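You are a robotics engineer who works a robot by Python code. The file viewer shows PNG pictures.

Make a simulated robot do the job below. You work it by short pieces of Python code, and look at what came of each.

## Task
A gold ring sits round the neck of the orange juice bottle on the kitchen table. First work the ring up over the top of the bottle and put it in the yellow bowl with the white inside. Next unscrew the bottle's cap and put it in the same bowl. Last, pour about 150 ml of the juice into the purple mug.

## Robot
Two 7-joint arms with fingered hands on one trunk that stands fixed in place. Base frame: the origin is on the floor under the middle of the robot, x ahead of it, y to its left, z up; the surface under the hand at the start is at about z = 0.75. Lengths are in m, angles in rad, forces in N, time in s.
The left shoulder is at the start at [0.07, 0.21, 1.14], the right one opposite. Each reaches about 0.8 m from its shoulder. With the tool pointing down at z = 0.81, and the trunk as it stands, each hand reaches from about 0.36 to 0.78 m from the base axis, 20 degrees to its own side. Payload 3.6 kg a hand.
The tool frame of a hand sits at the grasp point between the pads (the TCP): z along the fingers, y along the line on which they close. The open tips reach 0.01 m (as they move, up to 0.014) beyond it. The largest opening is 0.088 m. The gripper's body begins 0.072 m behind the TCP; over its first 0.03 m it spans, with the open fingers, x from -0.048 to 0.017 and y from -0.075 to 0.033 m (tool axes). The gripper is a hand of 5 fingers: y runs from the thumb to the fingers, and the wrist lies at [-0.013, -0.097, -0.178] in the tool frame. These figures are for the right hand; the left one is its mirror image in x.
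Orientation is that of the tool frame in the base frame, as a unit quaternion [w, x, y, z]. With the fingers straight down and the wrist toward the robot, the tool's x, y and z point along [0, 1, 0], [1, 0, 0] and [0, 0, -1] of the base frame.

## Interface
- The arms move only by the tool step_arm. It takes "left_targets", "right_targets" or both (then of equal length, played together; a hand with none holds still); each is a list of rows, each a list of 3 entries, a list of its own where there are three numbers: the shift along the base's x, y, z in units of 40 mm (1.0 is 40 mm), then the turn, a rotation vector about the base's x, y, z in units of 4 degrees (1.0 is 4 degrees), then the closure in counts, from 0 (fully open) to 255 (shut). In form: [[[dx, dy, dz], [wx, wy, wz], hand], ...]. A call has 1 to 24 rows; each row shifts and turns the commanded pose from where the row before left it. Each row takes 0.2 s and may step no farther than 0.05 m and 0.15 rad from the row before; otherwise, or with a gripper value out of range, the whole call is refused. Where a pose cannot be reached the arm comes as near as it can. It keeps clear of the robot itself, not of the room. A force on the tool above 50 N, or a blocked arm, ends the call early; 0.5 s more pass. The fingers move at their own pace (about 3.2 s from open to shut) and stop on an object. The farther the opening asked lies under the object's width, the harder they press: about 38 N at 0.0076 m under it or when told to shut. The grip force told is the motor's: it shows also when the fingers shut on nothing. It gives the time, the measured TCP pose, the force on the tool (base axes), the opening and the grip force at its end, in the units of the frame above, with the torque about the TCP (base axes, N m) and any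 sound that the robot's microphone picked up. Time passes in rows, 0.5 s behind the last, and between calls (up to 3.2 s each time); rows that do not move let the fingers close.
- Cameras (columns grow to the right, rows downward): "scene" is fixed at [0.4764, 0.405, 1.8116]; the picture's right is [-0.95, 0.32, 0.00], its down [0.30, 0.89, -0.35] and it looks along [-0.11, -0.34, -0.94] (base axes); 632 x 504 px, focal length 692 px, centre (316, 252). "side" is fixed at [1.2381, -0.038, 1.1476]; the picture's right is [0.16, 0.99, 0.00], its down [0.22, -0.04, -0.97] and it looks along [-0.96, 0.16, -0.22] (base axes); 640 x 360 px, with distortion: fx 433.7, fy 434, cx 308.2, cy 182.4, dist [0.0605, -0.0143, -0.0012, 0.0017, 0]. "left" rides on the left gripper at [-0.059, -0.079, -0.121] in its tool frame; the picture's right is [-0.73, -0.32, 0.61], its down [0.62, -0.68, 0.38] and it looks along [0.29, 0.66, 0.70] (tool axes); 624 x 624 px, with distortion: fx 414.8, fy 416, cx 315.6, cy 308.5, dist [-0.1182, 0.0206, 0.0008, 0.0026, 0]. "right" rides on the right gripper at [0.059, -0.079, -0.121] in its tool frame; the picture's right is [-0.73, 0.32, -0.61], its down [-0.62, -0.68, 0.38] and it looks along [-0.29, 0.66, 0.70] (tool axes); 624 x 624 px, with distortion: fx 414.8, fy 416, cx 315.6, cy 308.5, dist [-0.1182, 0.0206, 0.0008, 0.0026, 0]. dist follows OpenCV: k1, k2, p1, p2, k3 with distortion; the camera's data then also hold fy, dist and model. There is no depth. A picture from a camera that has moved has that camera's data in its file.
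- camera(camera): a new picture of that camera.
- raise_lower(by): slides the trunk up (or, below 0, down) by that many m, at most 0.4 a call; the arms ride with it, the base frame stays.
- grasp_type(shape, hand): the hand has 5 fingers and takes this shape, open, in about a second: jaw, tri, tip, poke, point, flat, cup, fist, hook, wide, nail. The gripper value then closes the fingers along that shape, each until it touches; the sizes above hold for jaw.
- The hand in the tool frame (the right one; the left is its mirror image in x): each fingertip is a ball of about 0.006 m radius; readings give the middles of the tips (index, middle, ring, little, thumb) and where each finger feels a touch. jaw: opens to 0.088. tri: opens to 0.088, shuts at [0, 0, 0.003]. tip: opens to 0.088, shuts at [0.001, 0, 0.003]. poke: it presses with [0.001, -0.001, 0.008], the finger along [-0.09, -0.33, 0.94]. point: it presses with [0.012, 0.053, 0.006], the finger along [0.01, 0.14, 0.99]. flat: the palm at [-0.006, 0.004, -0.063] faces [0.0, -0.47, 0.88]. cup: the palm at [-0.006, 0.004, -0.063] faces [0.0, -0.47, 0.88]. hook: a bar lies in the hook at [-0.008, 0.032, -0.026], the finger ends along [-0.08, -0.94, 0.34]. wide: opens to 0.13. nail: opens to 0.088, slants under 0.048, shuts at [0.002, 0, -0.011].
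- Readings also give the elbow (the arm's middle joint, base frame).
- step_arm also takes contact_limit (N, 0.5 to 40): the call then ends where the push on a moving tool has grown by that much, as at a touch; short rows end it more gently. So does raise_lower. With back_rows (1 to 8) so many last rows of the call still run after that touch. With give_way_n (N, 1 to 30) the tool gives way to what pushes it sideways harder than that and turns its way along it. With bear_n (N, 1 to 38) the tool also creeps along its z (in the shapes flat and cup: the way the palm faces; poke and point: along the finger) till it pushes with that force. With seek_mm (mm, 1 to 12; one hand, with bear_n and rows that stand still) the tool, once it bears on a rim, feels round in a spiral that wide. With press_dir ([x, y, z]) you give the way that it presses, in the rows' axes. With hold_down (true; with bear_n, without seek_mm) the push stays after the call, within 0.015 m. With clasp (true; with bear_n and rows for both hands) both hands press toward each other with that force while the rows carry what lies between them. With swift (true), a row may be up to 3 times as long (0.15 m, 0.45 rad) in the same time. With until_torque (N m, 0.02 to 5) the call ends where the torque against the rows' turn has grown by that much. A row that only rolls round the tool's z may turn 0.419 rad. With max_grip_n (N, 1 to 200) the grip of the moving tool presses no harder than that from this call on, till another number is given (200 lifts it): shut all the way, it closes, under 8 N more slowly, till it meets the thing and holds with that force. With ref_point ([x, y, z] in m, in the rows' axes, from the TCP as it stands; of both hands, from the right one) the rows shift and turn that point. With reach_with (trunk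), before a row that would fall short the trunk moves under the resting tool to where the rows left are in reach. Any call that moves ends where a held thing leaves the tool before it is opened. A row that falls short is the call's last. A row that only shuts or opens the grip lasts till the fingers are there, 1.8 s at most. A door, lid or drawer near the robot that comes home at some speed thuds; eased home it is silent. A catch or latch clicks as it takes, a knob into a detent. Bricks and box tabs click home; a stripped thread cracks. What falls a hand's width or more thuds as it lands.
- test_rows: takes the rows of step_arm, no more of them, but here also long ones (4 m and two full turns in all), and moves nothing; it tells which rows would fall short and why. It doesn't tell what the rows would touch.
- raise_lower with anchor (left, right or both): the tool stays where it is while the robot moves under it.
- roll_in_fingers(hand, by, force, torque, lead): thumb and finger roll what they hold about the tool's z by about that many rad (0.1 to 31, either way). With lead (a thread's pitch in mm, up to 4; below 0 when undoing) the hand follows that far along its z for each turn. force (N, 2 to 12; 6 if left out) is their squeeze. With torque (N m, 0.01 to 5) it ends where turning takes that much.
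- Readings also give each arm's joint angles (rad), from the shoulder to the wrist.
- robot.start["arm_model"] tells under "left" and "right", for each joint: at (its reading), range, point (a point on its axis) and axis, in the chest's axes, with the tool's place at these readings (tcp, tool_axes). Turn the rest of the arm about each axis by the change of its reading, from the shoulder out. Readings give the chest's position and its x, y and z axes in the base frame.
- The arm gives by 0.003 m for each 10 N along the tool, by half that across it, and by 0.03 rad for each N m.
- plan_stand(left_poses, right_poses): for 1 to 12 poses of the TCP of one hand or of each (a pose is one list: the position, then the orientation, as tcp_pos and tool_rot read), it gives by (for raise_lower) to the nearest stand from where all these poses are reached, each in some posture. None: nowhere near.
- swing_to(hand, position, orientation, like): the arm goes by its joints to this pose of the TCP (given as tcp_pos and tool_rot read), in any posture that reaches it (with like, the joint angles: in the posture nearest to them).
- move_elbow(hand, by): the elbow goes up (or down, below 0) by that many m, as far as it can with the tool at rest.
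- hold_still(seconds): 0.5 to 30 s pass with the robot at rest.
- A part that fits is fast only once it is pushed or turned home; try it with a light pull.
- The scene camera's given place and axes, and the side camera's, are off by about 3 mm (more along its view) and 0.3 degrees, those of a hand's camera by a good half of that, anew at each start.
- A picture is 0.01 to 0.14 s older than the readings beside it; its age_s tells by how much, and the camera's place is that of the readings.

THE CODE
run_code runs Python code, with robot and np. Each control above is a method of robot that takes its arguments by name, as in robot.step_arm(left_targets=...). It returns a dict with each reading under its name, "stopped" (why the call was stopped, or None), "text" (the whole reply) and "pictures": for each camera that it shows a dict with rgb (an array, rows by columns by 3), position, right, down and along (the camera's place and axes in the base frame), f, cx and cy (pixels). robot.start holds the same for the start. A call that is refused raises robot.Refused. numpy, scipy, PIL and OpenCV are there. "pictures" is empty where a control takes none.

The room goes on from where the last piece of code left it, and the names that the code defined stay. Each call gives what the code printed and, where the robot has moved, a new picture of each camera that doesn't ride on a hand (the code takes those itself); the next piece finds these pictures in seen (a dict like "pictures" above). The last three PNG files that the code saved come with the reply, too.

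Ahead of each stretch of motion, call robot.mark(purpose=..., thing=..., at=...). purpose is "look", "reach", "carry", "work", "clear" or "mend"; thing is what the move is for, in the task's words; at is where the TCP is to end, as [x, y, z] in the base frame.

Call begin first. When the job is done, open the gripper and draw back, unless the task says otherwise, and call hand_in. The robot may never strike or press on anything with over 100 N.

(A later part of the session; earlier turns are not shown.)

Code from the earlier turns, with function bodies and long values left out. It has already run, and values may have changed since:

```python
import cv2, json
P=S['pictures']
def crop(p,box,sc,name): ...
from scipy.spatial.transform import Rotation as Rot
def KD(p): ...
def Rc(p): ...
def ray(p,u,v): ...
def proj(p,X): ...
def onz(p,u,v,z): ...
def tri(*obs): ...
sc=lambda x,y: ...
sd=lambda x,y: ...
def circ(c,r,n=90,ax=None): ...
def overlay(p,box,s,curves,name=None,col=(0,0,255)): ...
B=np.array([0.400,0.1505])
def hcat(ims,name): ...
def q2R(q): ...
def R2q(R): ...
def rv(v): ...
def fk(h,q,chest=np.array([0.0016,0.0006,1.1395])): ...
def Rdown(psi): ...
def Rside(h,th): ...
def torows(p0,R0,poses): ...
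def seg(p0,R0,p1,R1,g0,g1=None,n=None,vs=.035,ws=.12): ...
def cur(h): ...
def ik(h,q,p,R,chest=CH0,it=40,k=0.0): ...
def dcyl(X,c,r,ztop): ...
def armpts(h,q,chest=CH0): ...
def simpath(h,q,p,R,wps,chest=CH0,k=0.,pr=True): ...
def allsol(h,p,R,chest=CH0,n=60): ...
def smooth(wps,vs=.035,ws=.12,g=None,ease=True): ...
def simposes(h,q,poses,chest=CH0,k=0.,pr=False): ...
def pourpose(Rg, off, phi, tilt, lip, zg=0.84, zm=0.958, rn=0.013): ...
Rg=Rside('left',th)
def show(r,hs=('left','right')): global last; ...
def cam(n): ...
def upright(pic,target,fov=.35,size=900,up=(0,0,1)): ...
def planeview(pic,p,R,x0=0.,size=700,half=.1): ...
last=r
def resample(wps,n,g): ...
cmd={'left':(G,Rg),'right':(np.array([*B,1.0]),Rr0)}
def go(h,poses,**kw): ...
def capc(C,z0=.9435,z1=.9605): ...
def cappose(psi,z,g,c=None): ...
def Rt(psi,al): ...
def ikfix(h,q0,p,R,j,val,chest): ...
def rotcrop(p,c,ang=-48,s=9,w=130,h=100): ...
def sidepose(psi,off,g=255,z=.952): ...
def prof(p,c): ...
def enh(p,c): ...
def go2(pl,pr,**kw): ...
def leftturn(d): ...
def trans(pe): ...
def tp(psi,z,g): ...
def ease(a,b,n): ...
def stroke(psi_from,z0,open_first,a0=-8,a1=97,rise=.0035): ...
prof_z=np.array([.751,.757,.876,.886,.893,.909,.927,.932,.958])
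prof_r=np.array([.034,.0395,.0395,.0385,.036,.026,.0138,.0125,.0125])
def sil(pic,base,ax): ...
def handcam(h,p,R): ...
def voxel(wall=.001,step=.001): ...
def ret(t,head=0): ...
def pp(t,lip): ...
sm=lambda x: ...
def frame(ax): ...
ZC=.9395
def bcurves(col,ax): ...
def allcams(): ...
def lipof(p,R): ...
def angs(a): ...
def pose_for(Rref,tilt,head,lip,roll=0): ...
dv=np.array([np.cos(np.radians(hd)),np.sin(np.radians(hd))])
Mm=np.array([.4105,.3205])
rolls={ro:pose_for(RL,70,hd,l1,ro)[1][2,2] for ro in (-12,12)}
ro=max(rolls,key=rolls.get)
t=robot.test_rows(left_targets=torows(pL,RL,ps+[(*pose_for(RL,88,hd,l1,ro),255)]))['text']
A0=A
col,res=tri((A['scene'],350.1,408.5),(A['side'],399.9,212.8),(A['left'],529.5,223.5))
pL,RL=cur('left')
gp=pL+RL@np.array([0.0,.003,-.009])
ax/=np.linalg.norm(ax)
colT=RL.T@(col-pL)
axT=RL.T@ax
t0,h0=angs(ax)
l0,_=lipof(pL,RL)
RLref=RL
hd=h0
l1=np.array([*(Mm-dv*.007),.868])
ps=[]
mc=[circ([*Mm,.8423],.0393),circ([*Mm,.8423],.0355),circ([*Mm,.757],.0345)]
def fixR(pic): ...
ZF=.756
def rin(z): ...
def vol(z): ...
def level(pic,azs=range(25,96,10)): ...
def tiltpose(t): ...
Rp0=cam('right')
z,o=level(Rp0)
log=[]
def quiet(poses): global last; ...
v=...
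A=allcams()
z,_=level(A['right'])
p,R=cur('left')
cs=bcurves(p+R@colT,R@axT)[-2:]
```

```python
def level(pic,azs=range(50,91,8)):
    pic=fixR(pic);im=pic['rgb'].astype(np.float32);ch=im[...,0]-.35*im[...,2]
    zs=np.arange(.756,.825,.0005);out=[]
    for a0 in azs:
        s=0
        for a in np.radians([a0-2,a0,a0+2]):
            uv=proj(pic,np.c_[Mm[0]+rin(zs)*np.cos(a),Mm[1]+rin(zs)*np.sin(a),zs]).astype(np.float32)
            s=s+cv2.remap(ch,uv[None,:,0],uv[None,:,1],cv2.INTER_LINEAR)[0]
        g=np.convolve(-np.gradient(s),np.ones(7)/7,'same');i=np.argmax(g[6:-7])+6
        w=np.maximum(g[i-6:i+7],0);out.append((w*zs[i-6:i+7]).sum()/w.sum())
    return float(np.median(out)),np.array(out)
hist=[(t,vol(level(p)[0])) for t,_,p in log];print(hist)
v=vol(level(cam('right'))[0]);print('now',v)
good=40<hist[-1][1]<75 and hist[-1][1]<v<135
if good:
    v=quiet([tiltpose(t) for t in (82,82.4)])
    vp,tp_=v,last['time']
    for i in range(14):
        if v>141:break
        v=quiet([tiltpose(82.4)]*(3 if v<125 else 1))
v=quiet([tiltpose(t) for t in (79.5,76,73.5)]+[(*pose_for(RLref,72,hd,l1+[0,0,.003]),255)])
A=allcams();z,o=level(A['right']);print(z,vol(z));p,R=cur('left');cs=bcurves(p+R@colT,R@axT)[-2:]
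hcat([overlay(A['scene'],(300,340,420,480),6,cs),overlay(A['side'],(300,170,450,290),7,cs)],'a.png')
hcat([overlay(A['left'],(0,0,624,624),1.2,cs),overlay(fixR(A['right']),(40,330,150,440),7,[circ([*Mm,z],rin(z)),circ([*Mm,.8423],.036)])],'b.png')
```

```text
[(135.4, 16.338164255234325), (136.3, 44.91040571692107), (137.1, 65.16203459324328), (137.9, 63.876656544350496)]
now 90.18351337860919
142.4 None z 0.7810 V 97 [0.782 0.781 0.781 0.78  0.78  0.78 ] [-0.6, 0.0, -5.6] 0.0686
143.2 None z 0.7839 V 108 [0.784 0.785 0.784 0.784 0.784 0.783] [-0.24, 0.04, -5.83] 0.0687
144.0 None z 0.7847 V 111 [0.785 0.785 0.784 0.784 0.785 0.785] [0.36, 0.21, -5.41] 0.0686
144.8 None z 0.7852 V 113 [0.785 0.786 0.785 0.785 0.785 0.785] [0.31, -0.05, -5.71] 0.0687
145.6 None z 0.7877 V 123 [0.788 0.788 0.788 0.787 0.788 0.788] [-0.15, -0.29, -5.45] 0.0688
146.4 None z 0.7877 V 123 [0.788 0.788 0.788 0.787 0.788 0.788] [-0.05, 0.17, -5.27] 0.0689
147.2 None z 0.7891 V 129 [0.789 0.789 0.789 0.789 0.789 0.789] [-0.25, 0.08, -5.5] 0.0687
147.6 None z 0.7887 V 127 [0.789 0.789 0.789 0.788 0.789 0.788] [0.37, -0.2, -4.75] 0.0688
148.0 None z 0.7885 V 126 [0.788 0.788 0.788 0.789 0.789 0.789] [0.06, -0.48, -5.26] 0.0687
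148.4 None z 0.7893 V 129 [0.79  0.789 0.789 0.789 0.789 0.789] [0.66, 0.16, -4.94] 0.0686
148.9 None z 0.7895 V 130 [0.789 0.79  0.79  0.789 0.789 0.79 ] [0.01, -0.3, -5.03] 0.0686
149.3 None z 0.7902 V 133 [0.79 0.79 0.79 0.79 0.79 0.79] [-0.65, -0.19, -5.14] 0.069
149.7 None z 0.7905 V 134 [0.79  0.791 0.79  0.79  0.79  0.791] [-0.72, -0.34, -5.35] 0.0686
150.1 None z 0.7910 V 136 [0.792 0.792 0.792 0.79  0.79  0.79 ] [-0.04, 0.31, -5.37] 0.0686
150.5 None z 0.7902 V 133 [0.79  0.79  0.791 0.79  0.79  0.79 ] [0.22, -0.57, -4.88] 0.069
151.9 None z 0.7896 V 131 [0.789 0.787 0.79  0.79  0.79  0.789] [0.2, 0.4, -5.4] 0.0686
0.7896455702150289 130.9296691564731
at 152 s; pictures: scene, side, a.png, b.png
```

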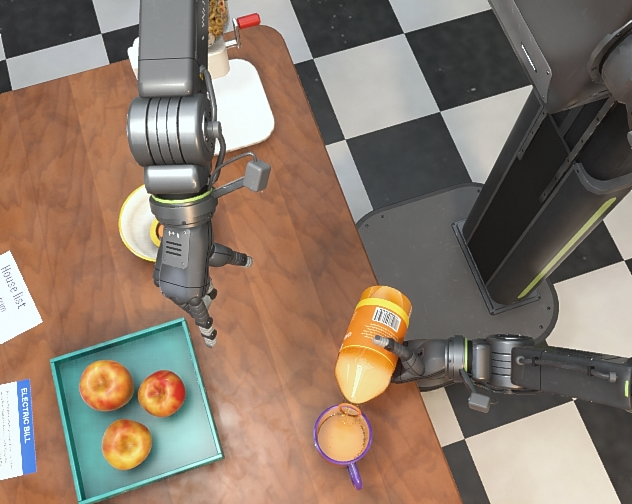

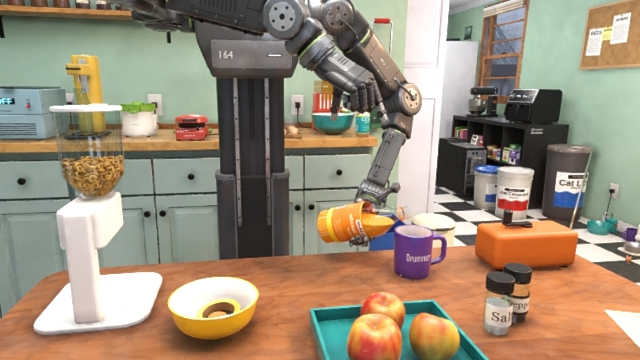

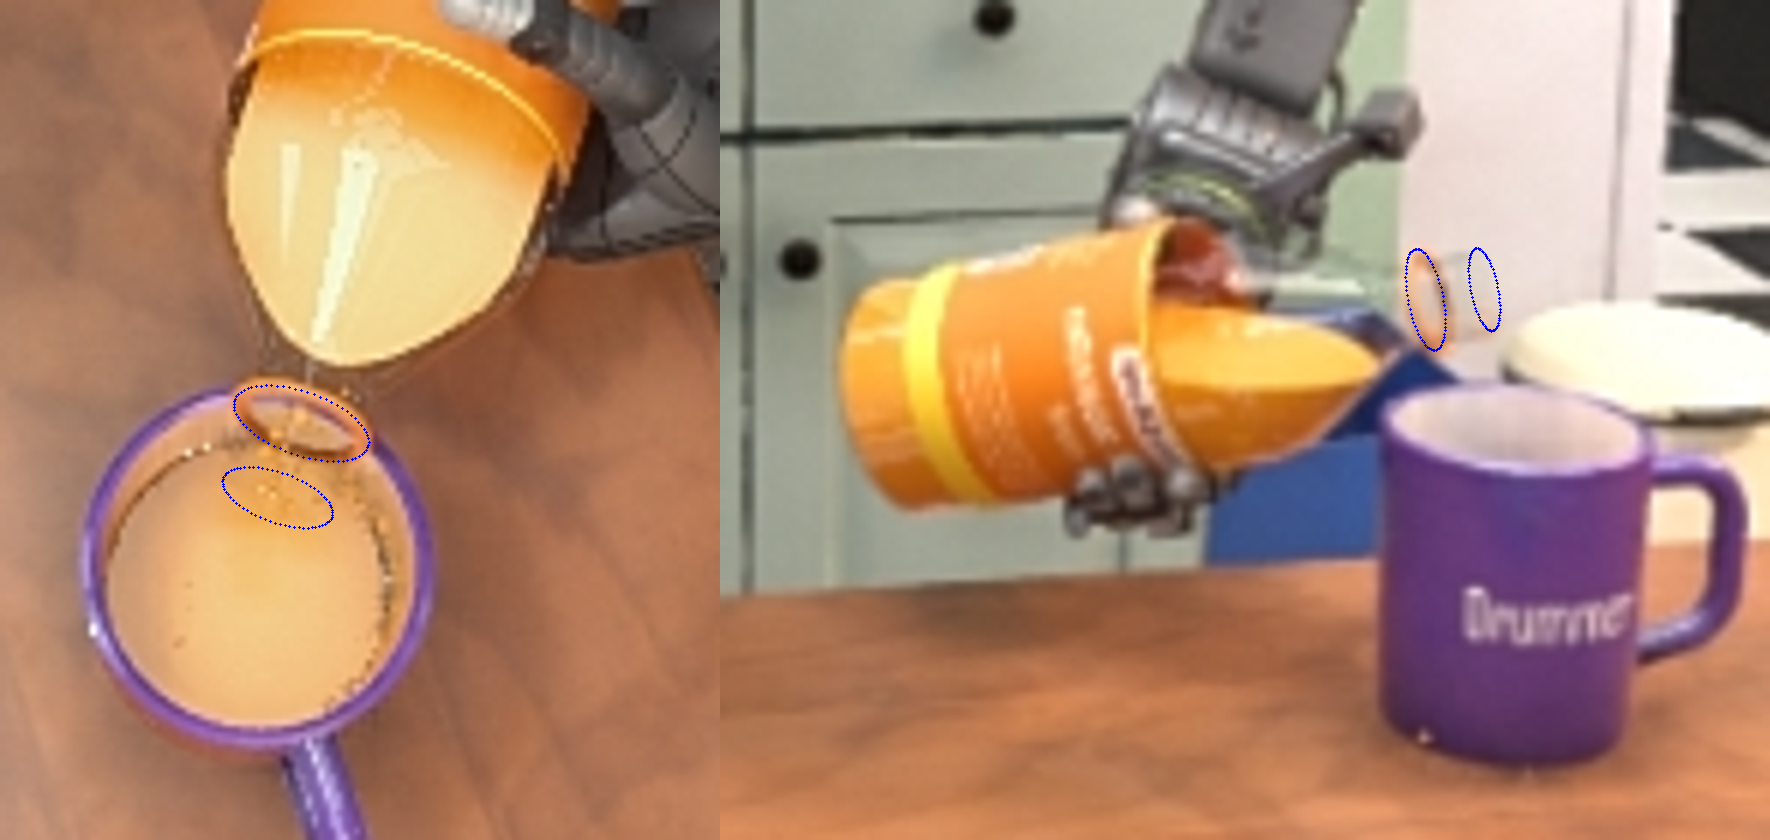

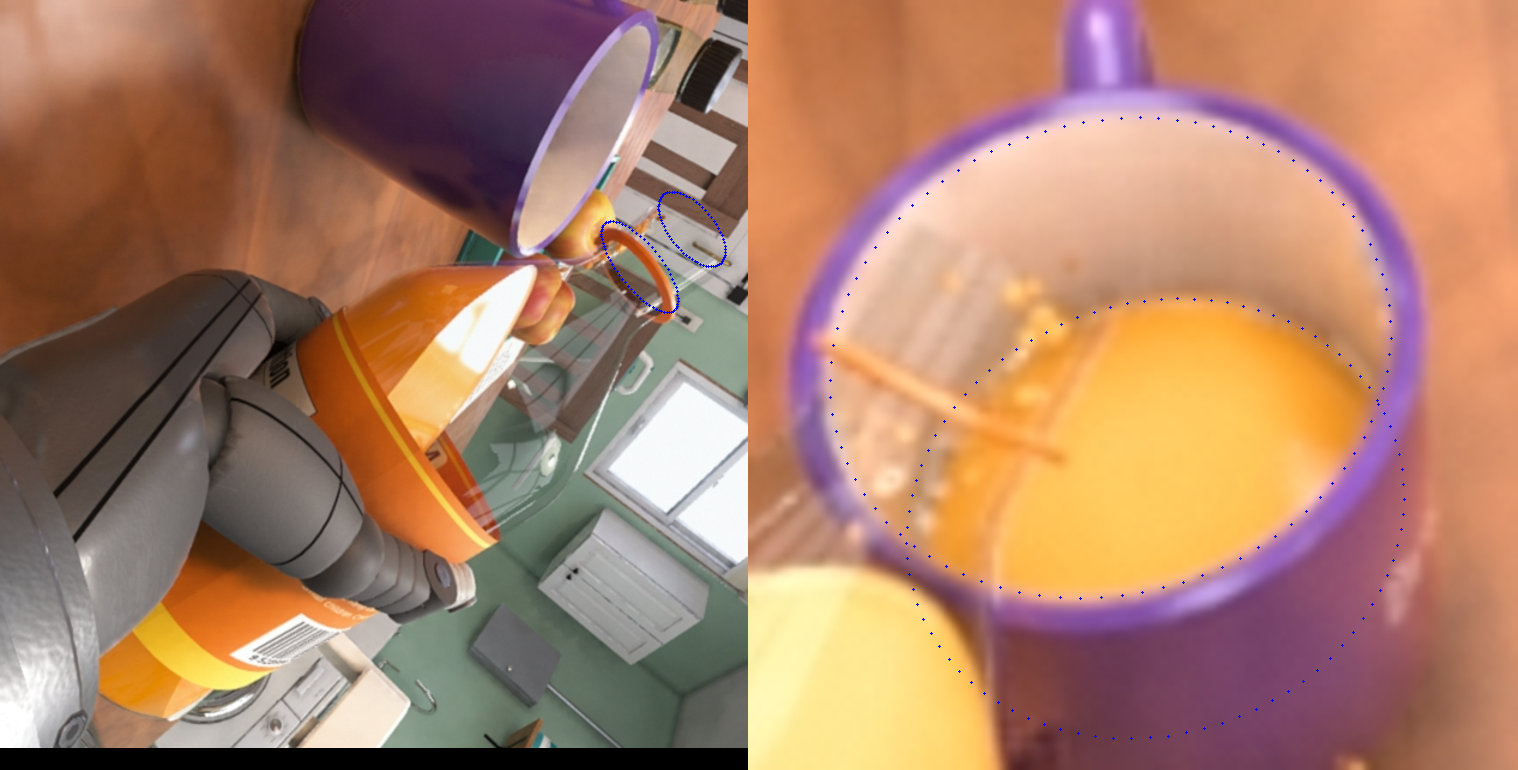

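```python
print('rest',vol(level(cam('right'))[0]))
l1=np.array([*(Mm-dv*.007),.865])
v=quiet([tiltpose(t) for t in (75,78.5,81.5,83.3,84.0)])
for i in range(10):
    if v>154:break
    v=quiet([tiltpose(84.0 if i<5 else 84.4)]*(3 if v<141 else 1))
v=quiet([tiltpose(80.5),(*pose_for(RLref,77,hd,l1+[0,0,.002]),255),(*pose_for(RLref,74,hd,l1+[0,0,.004]),255)]+[(*pose_for(RLref,72,hd,l1+[0,0,.006]),255)]*4)
A=allcams();z,o=level(A['right']);print(z,vol(z));p,R=cur('left');cs=bcurves(p+R@colT,R@axT)
hcat([overlay(A['scene'],(300,270,430,490),4.5,cs),overlay(A['side'],(300,170,450,300),7,cs)],'a.png')
hcat([overlay(A['left'],(0,0,624,624),1.4,cs),overlay(fixR(A['right']),(30,330,170,470),6,[circ([*Mm,z],rin(z)),circ([*Mm,.8423],.036)])],'b.png')
show(last,('left',))
```

```text
rest 130.054741316909
155.8 None z 0.7924 V 142 [0.792 0.793 0.793 0.792 0.792 0.792] [-0.1, -0.4, -5.5] 0.0689
156.2 None z 0.7935 V 146 [0.793 0.794 0.793 0.793 0.793 0.794] [-0.08, 0.35, -4.3] 0.0685
156.6 None z 0.7959 V 156 [0.796 0.796 0.796 0.796 0.796 0.795] [0.01, -0.05, -5.22] 0.0692
158.3 None z 0.7969 V 160 [0.796 0.797 0.797 0.797 0.797 0.797] [-0.08, -0.1, -5.09] 0.0694
0.7971968625862784 160.7138772087652
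t 158.3 stopped None chest [0.0032, 0.0013, 1.3215]
  left_tcp_pos [0.3446, 0.2244, 0.8573]
  left_tool_rot [-0.503, 0.173, -0.507, 0.678]
  left_wrist_force [0.2, -0.5, -4.6]
  left_mean force [-0.08, -0.1, -5.09]
  left_torque [0.07, -0.12, 0.0]
  left_opening 0.0694
  left_gripper_force 38.0
  left_shape wide
  left_fingertips [[-0.0055, 0.0469, 0.0026], [0.0095, 0.04, 0.0046], [0.025, 0.0416, -0.0007], [0.0359, 0.0499, -0.0186], [-0.0019, -0.0398, 0.0019]]
  left_touch [[-0.0062, 0.0397, -0.0166], [0.0099, 0.0381, 0.0008], [0.0228, 0.0383, -0.0021], [0.039, 0.0287, -0.0438], [-0.0024, -0.0366, -0.0013]]
  left_joint angles [-0.272, 0.813, -0.866, 1.51, 0.963, 0.74, 2.475]
  left_elbow [0.0284, 0.4179, 1.0963]
  left joints allow a turn about the tool's z of [1.222, -0.349]
at 159 s; pictures: scene, side, a.png, b.png
```

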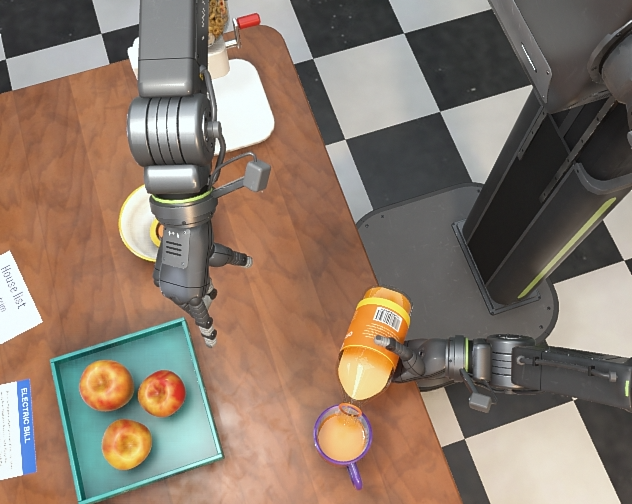

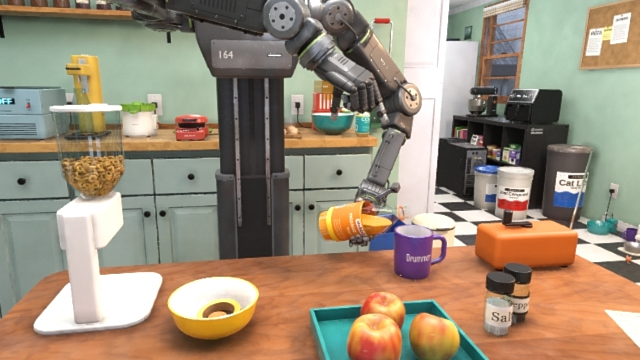

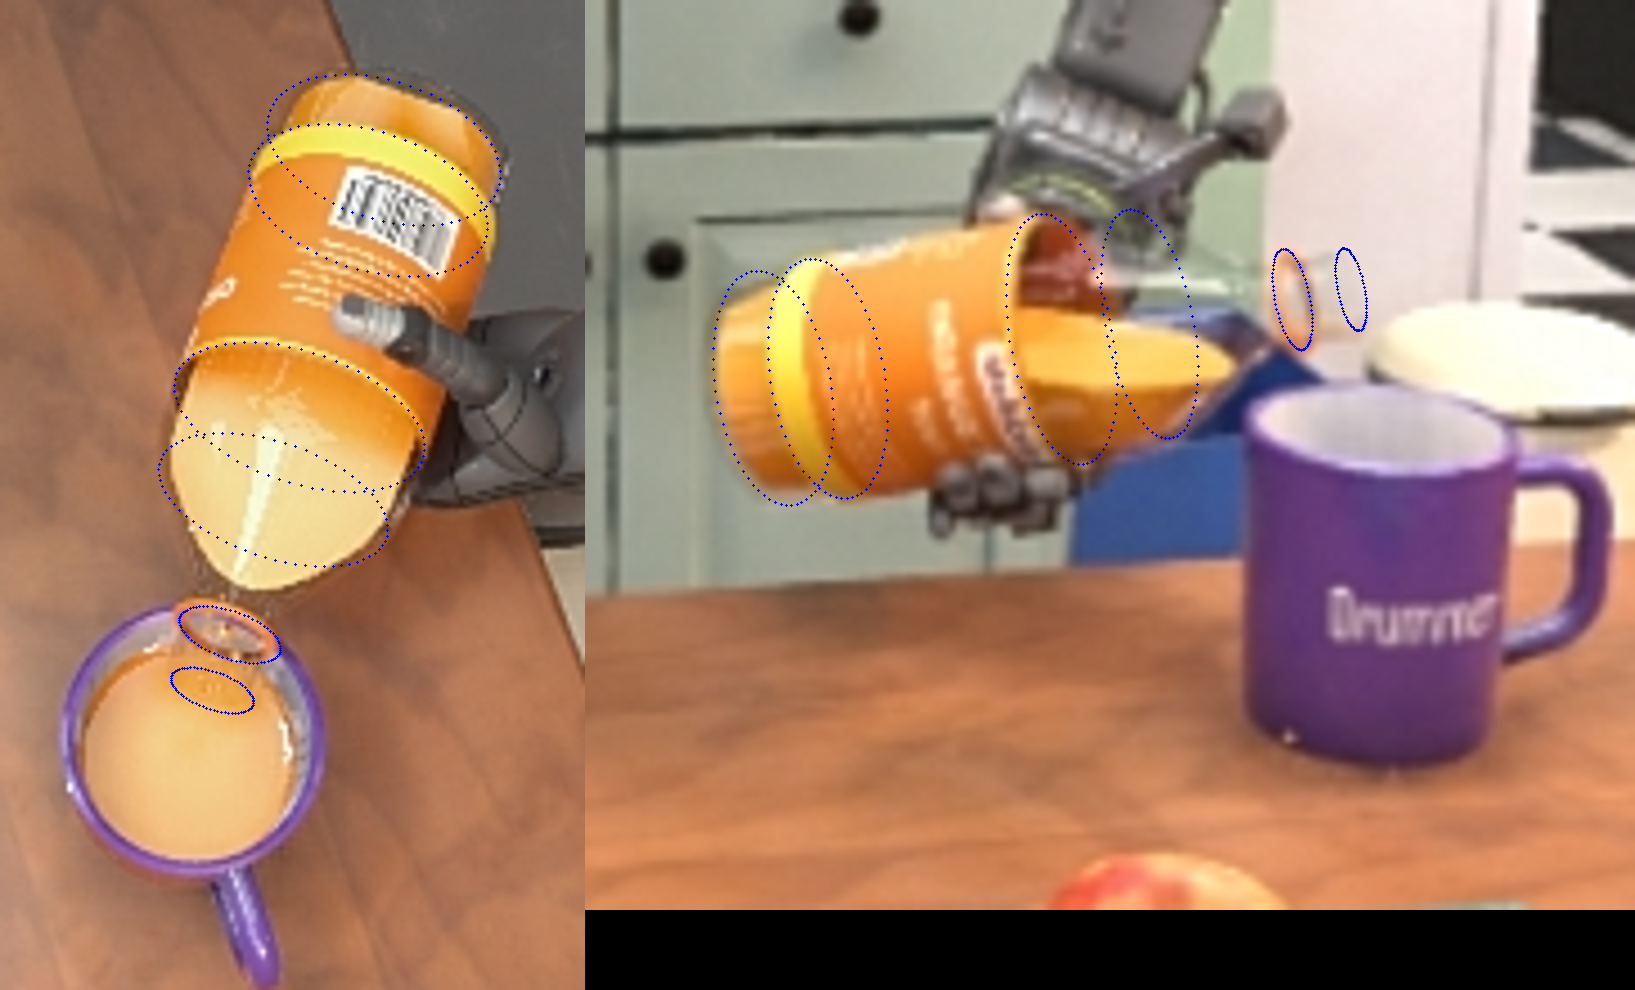

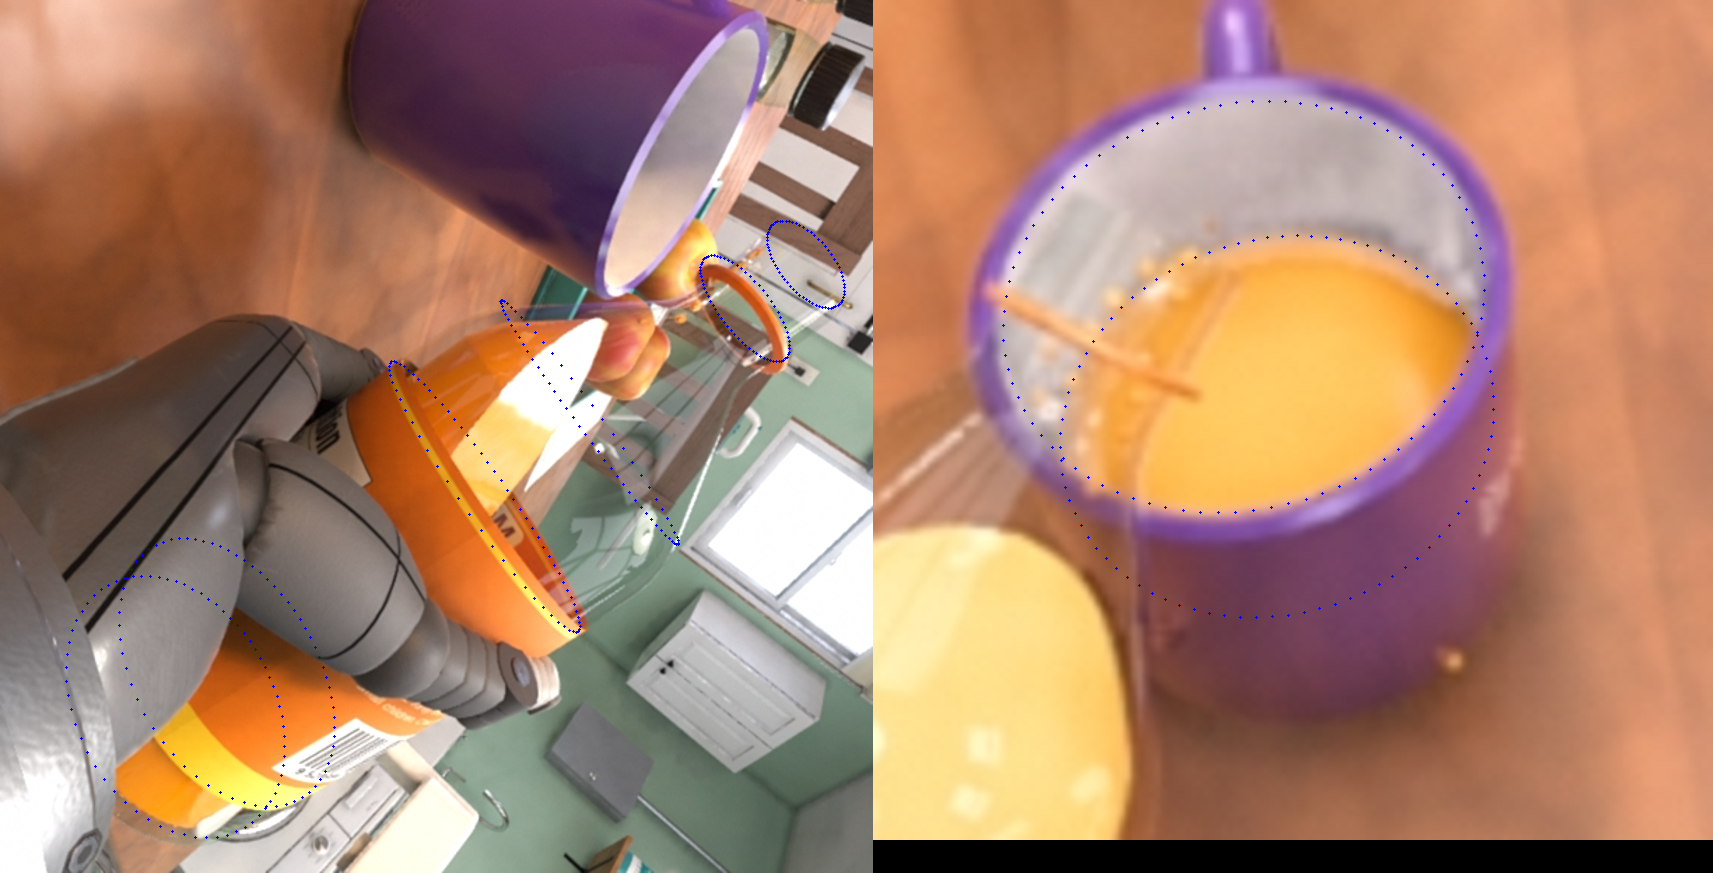

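```python
col,res=tri((A['scene'],350.2,409.3),(A['side'],400.1,212.4),(A['left'],529.5,225.9));print(col,res)
pL,RL=cur('left');gp=pL+RL@np.array([0.0,.003,-.009]);ax=(col-gp);ax/=np.linalg.norm(ax)
colT=RL.T@(col-pL);axT=RL.T@ax;print(colT,axT)
a0=Rg@axT;w=np.cross(a0,[0,0,1.]);Rup=rv(w/np.linalg.norm(w)*np.arcsin(np.linalg.norm(w)))@Rg
pdown=np.array([*B,ZC])-Rup@colT;print(pdown,Rup[:,2],'wrist',pdown+Rup@np.array([.013,-.097,-.178]),'flange',pdown+Rup@np.array([.013,-.05,-.115]))
cmd['left']=(pL,RL);wv=Rot.from_matrix(Rup@RL.T).as_rotvec();pe=pdown+[0,0,.016]
ps=[]
for x in np.arange(1,19)/18:
    f=sm(x);R=rv(wv*f)@RL;p=pL+(pe-pL)*f;p[2]+=.018*np.sin(np.pi*min(1,f*1.0))**1
    a=R@axT;b=p+R@colT-a*.1895;low=b[2]-.04*np.sqrt(max(0,1-a[2]**2))
    F=frame(a);surf=np.concatenate([circ(p+R@colT+a*(z-ZC),np.interp(z,prof_z,prof_r),24,F) for z in np.arange(.86,.96,.006)])
    print(p.round(3),'low %.3f mug %.3f'%(low,dcyl(surf,Mm,.04,.8423)),end=' | ');ps.append((p,R,255))
t=robot.test_rows(left_targets=torows(pL,RL,ps+[(pdown-[0,0,.005],Rup,255)]))['text'];print(t)
if t.startswith('every'):
    robot.mark(purpose='carry',thing='orange juice bottle',at=pdown.tolist())
    r=go('left',ps)
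    if not r['stopped']:
        r=go('left',[(pdown+[0,0,z],Rup,255) for z in (.012,.008,.005,.002,0,-.002,-.004)],contact_limit=4)
A=allcams();p,R=cur('left');cs=bcurves(np.array([*B,ZC]),np.array([1e-4,0,1.]))
hcat([overlay(A['scene'],(260,250,400,390),5,cs),overlay(A['side'],(290,165,460,295),6,cs)],'a.png')
overlay(A['left'],(0,0,624,624),1.6,cs,'b.png')
```

```text
[0.3925 0.2967 0.8792] [np.float64(0.0003349693705161617), np.float64(0.0005625289124086066), np.float64(0.0003636281601293672)]
[-0.0888  0.0069  0.0079] [-0.9815  0.043   0.1863]
[0.4041 0.1421 0.8506] [ 0.6919 -0.6976  0.1863] wrist [0.2148 0.1961 0.8005] flange [0.2915 0.1855 0.8142]
[0.345 0.224 0.858] low 0.782 mug 0.011 | [0.347 0.222 0.86 ] low 0.781 mug 0.014 | [0.349 0.218 0.862] low 0.780 mug 0.018 | [0.352 0.214 0.865] low 0.778 mug 0.023 | [0.356 0.209 0.869] low 0.777 mug 0.029 | [0.36  0.203 0.873] low 0.776 mug 0.036 | [0.365 0.197 0.876] low 0.775 mug 0.043 | [0.369 0.19  0.879] low 0.773 mug 0.051 | [0.374 0.183 0.88 ] low 0.772 mug 0.059 | [0.379 0.176 0.88 ] low 0.770 mug 0.065 | [0.384 0.17  0.879] low 0.769 mug 0.071 | [0.389 0.163 0.877] low 0.767 mug 0.077 | [0.393 0.158 0.875] low 0.766 mug 0.082 | [0.397 0.152 0.872] low 0.766 mug 0.087 | [0.4   0.148 0.87 ] low 0.766 mug 0.091 | [0.402 0.145 0.868] low 0.766 mug 0.094 | [0.404 0.143 0.867] low 0.766 mug 0.096 | [0.404 0.142 0.867] low 0.766 mug 0.097 | every row is in reach
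left fingertips at the last pose, as now bent (base frame): [[0.439, 0.173, 0.852], [0.438, 0.166, 0.838], [0.438, 0.168, 0.823], [0.434, 0.186, 0.808], [0.378, 0.112, 0.845]]
t 164.9 stopped None chest [0.0021, 0.0015, 1.3212]
  left_tcp_pos [0.4034, 0.1413, 0.8658]
  left_tool_rot [0.715, 0.258, 0.586, -0.28]
  left_wrist_force [0.9, 0.1, -5.8]
  left_torque [-0.03, -0.01, 0.01]
  left_opening 0.0687
  left_gripper_force 38.6
  left_shape wide
  left_fingertips [[-0.004, 0.045, 0.0031], [0.0116, 0.0377, 0.004], [0.0237, 0.0395, 0.0004], [0.0361, 0.0506, -0.0169], [-0.0024, -0.0422, 0.002]]
  left_touch [[-0.0057, 0.0386, -0.0174], [0.0095, 0.0374, 0.002], [0.023, 0.0357, -0.0022], [0.039, 0.0267, -0.0449], [-0.0014, -0.0388, -0.0011]]
  left_joint angles [-0.201, 0.332, -0.604, 1.22, 0.693, 0.949, 1.267]
  left_elbow [0.0332, 0.2968, 1.028]
  left joints allow a turn about the tool's z of [0.524, -1.396]
t 166.8 stopped stopped in row 6 (left hand): the force on the tool changed by as much as was asked; the commanded pose now lies on the row's line, as far along as the tool got chest [0.0022, 0.0016, 1.3212]
  left_tcp_pos [0.4063, 0.1416, 0.8518]
  left_tool_rot [0.716, 0.258, 0.585, -0.281]
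  left_wrist_force [-0.2, -1.1, -2.2]
  left_torque [-0.11, -0.03, -0.03]
  left_opening 0.068
  left_gripper_force 38.3
  left_shape wide
  left_fingertips [[-0.0049, 0.0426, 0.0027], [0.0101, 0.0385, 0.0038], [0.0232, 0.0405, -0.0002], [0.036, 0.0491, -0.0177], [0.0003, -0.0415, 0.0022]]
  left_touch [[-0.0059, 0.0392, -0.0171], [0.0104, 0.0372, 0.0016], [0.0229, 0.0367, -0.0018], [0.0389, 0.0276, -0.0447], [-0.0002, -0.0389, -0.0022]]
  left_joint angles [-0.164, 0.309, -0.623, 1.124, 0.677, 0.995, 1.306]
  left_elbow [0.0453, 0.2891, 1.0226]
  left joints allow a turn about the tool's z of [0.349, -1.571]
  stopped in row 6 (left hand) the force on the tool changed by as much as was asked; the commanded pose now lies on the row's line, as far along as the tool got
at 167 s; pictures: scene, side, a.png, b.png
```

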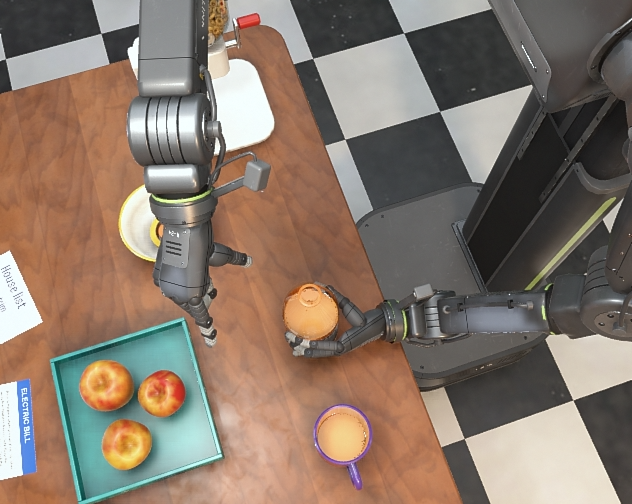

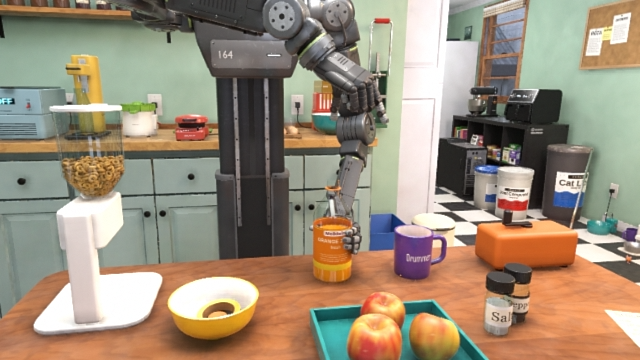

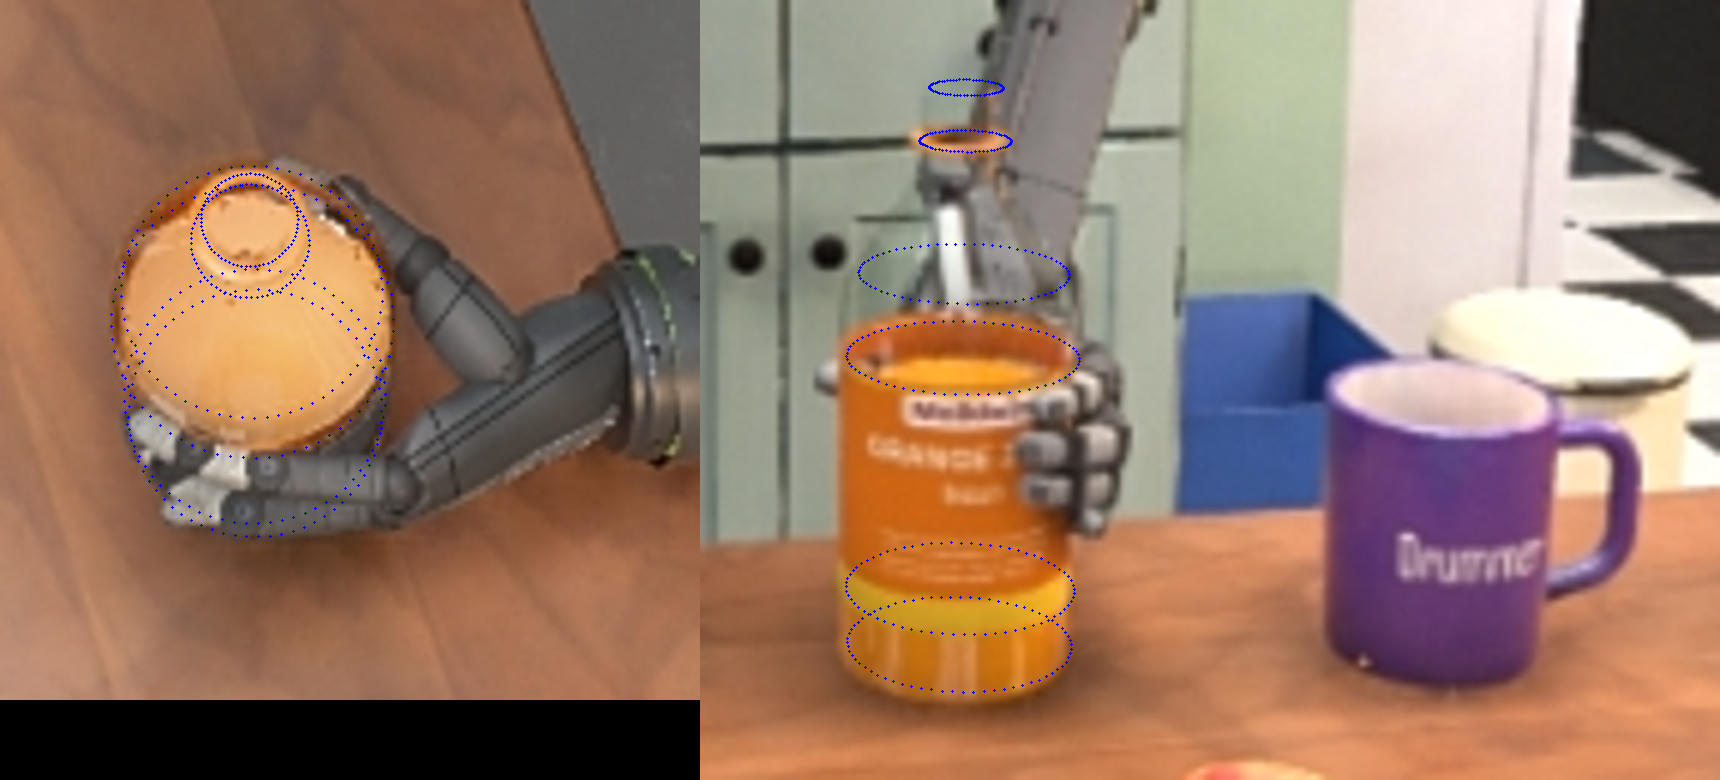

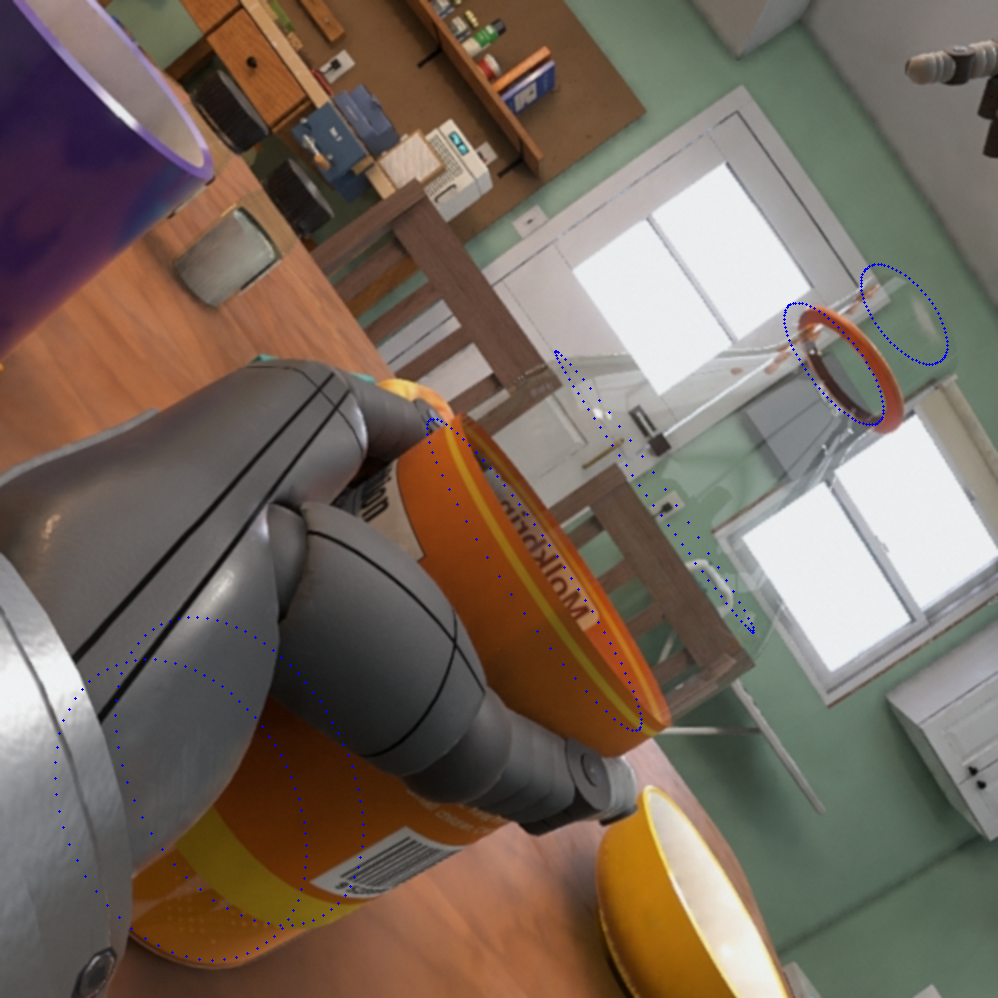

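```python
print(cur('left'), cmd['left'])
print(last['text'])
from PIL import Image
for n in ('scene','side','left'):
    r=robot.camera(camera=n)
    Image.fromarray(r['pictures'][n]['rgb']).save(f'/tmp/now_{n}.png')
```

```text
(array([0.4063, 0.1416, 0.8518]), array([[ 0.158 ,  0.704 ,  0.6924],
       [-0.1005,  0.7091, -0.6979],
       [-0.9823,  0.0407,  0.1828]])) (array([0.4063, 0.1416, 0.8518]), array([[ 0.158 ,  0.704 ,  0.6924],
       [-0.1005,  0.7091, -0.6979],
       [-0.9823,  0.0407,  0.1828]]))
time: 166.8
left_tcp_pos: [0.4063, 0.1416, 0.8518]
left_tool_rot: [0.716, 0.258, 0.585, -0.281]
left_wrist_force: [-0.2, -1.1, -2.2]
left_torque: [-0.11, -0.03, -0.03]
left_opening: 0.068
left_gripper_force: 38.3
left_shape: wide
left_fingertips: [[-0.0049, 0.0426, 0.0027], [0.0101, 0.0385, 0.0038], [0.0232, 0.0405, -0.0002], [0.036, 0.0491, -0.0177], [0.0003, -0.0415, 0.0022]]
left_touch: [[-0.0059, 0.0392, -0.0171], [0.0104, 0.0372, 0.0016], [0.0229, 0.0367, -0.0018], [0.0389, 0.0276, -0.0447], [-0.0002, -0.0389, -0.0022]]
left_joint angles: [-0.164, 0.309, -0.623, 1.124, 0.677, 0.995, 1.306]
left_elbow: [0.0453, 0.2891, 1.0226]
right_tcp_pos: [0.5002, 0.1704, 1.0895]
right_tool_rot: [-0.181, 0.337, 0.922, 0.066]
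right_wrist_force: [-0.3, -0.2, 1.3]
right_torque: [0.02, 0.01, -0.02]
right_opening: 0.0792
right_gripper_force: 0.0
right_shape: tip
right_fingertips: [[0.0004, 0.0459, 0.0042], [-0.0082, -0.0032, -0.04], [-0.021, -0.0061, -0.0459], [-0.03, -0.0065, -0.0515], [0.0004, -0.05, 0.0008]]
right_joint angles: [1.583, 0.11, -1.815, 1.37, -1.414, 0.599, -2.688]
right_elbow: [0.376, -0.2156, 1.3177]
left joints allow a turn about the tool's z of: [0.349, -1.571]
trunk travel left (down, up): [-0.857, 0.083]
chest position: [0.0022, 0.0016, 1.3212]
chest axes: [[1.0, 0.0, -0.0027], [0.0, 1.0, -0.001], [0.0027, 0.001, 1.0]]
stopped in row 6 (left hand): the force on the tool changed by as much as was asked; the commanded pose now lies on the row's line, as far along as the tool got
at 170 s; pictures: now_scene.png, now_side.png, now_left.png
```

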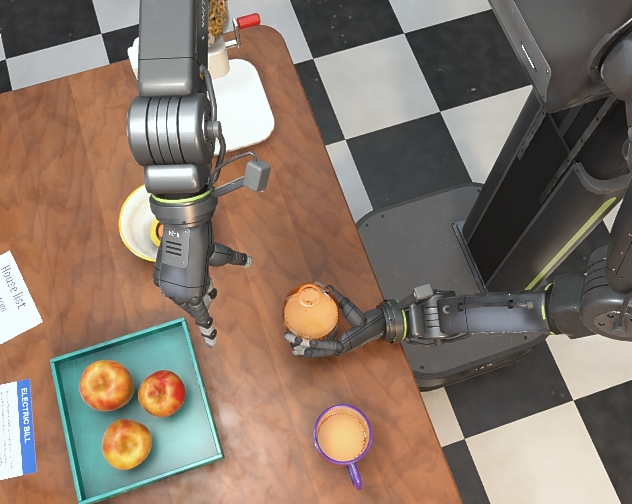

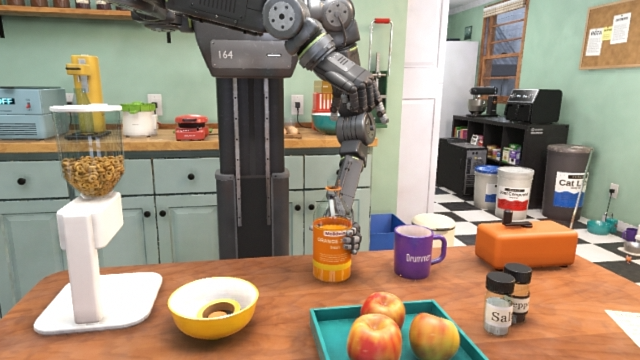

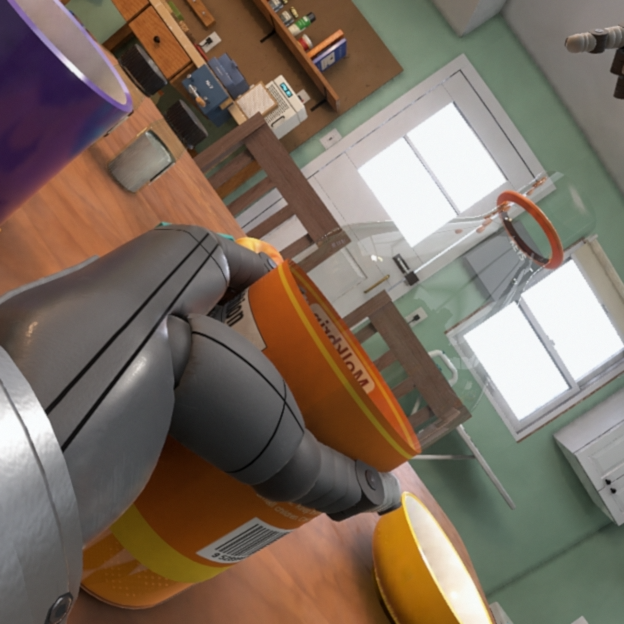

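```python
robot.mark(purpose='clear', thing='orange juice bottle', at=[0.32,0.22,0.93])
p,R=cmd['left']
r=go('left',[(p,R,0),(p,R,0)])
print(r['text'])
r=robot.camera(camera='left'); Image.fromarray(r['pictures']['left']['rgb']).save('/tmp/now_left.png')
```

```text
t 171.3 stopped None chest [0.0017, 0.0012, 1.3212]
  left_tcp_pos [0.406, 0.1415, 0.8516]
  left_tool_rot [0.719, 0.259, 0.581, -0.28]
  left_wrist_force [0.0, -0.3, 0.5]
  left_mean force [-0.42, 0.05, -0.44]
  left_torque [0.02, 0.0, 0.03]
  left_opening 0.1295
  left_gripper_force 0.1
  left_shape wide
  left_fingertips [[-0.0056, 0.0706, -0.0118], [0.01, 0.0706, -0.0107], [0.0237, 0.0705, -0.0142], [0.0387, 0.0659, -0.0325], [0.0004, -0.0703, -0.0127]]
  left_joint angles [-0.157, 0.305, -0.627, 1.105, 0.67, 1.012, 1.316]
  left_elbow [0.0486, 0.2871, 1.0241]
  left joints allow a turn about the tool's z of [0.349, -1.571]
time: 171.3
left_tcp_pos: [0.406, 0.1415, 0.8516]
left_tool_rot: [0.719, 0.259, 0.581, -0.28]
left_wrist_force: [0.0, -0.3, 0.5]
left_mean force: [-0.42, 0.05, -0.44]
left_torque: [0.02, 0.0, 0.03]
left_opening: 0.1295
left_gripper_force: 0.1
left_shape: wide
left_fingertips: [[-0.0056, 0.0706, -0.0118], [0.01, 0.0706, -0.0107], [0.0237, 0.0705, -0.0142], [0.0387, 0.0659, -0.0325], [0.0004, -0.0703, -0.0127]]
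left_joint angles: [-0.157, 0.305, -0.627, 1.105, 0.67, 1.012, 1.316]
left_elbow: [0.0486, 0.2871, 1.0241]
right_tcp_pos: [0.4995, 0.1703, 1.0889]
right_tool_rot: [-0.181, 0.337, 0.922, 0.066]
right_wrist_force: [-0.7, 0.4, 0.7]
right_mean force: [-0.04, -0.04, -0.2]
right_torque: [0.01, 0.02, -0.01]
right_opening: 0.0792
right_gripper_force: 0.0
right_shape: tip
right_fingertips: [[0.0004, 0.0459, 0.0042], [-0.0082, -0.0032, -0.04], [-0.021, -0.0061, -0.0459], [-0.03, -0.0065, -0.0515], [0.0004, -0.05, 0.0008]]
right_joint angles: [1.583, 0.11, -1.815, 1.37, -1.414, 0.599, -2.688]
right_elbow: [0.376, -0.2156, 1.3177]
left joints allow a turn about the tool's z of: [0.349, -1.571]
trunk travel left (down, up): [-0.857, 0.083]
chest position: [0.0017, 0.0012, 1.3212]
chest axes: [[1.0, 0.0, -0.0022], [0.0, 1.0, -0.0007], [0.0022, 0.0007, 1.0]]
at 171 s; pictures: scene, side, now_left.png
```

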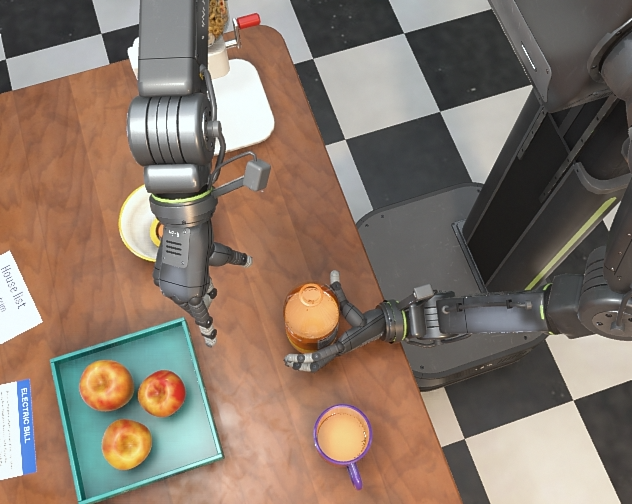

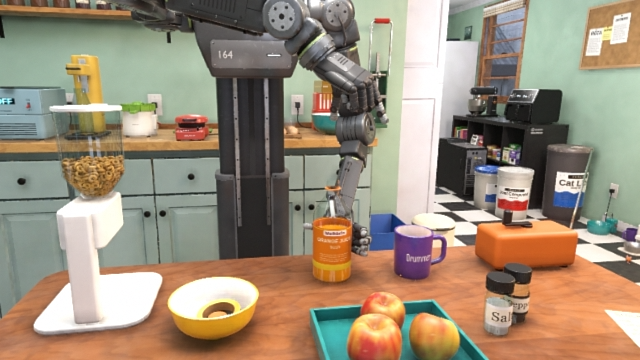

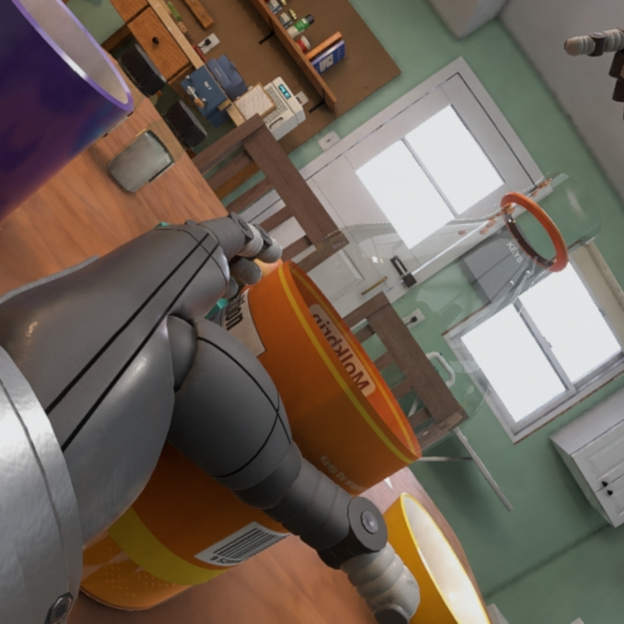

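```python
p,R=cmd['left']
u=np.array([-.7071,.7071,0]); v=np.array([.7071,.7071,0]); Z=np.array([0,0,1.])
from scipy.spatial.transform import Slerp
sl=Slerp([0,1],Rot.from_matrix([R,Rg]))
P=[(0.008,0,0.001,0),(0.025,-0.002,0.005,0.05),(0.048,-0.007,0.017,0.2),(0.072,-0.013,0.038,0.45),(0.092,-0.018,0.066,0.7),(0.106,-0.021,0.094,0.9),(0.112,-0.022,0.11,1.0)]
poses=[(p+a*u+b*v+c*Z,sl(s).as_matrix(),0) for a,b,c,s in P]
rows=torows(p,R,poses)
t=robot.test_rows(left_targets=rows)
print(t['text']); print(poses[-1][0])
```

```text
every row is in reach
left fingertips at the last pose, as now bent (base frame): [[0.352, 0.264, 0.967], [0.353, 0.263, 0.952], [0.351, 0.265, 0.939], [0.334, 0.275, 0.923], [0.251, 0.164, 0.961]]
[0.3115 0.2052 0.9618]
at 174 s; pictures: scene, side
```

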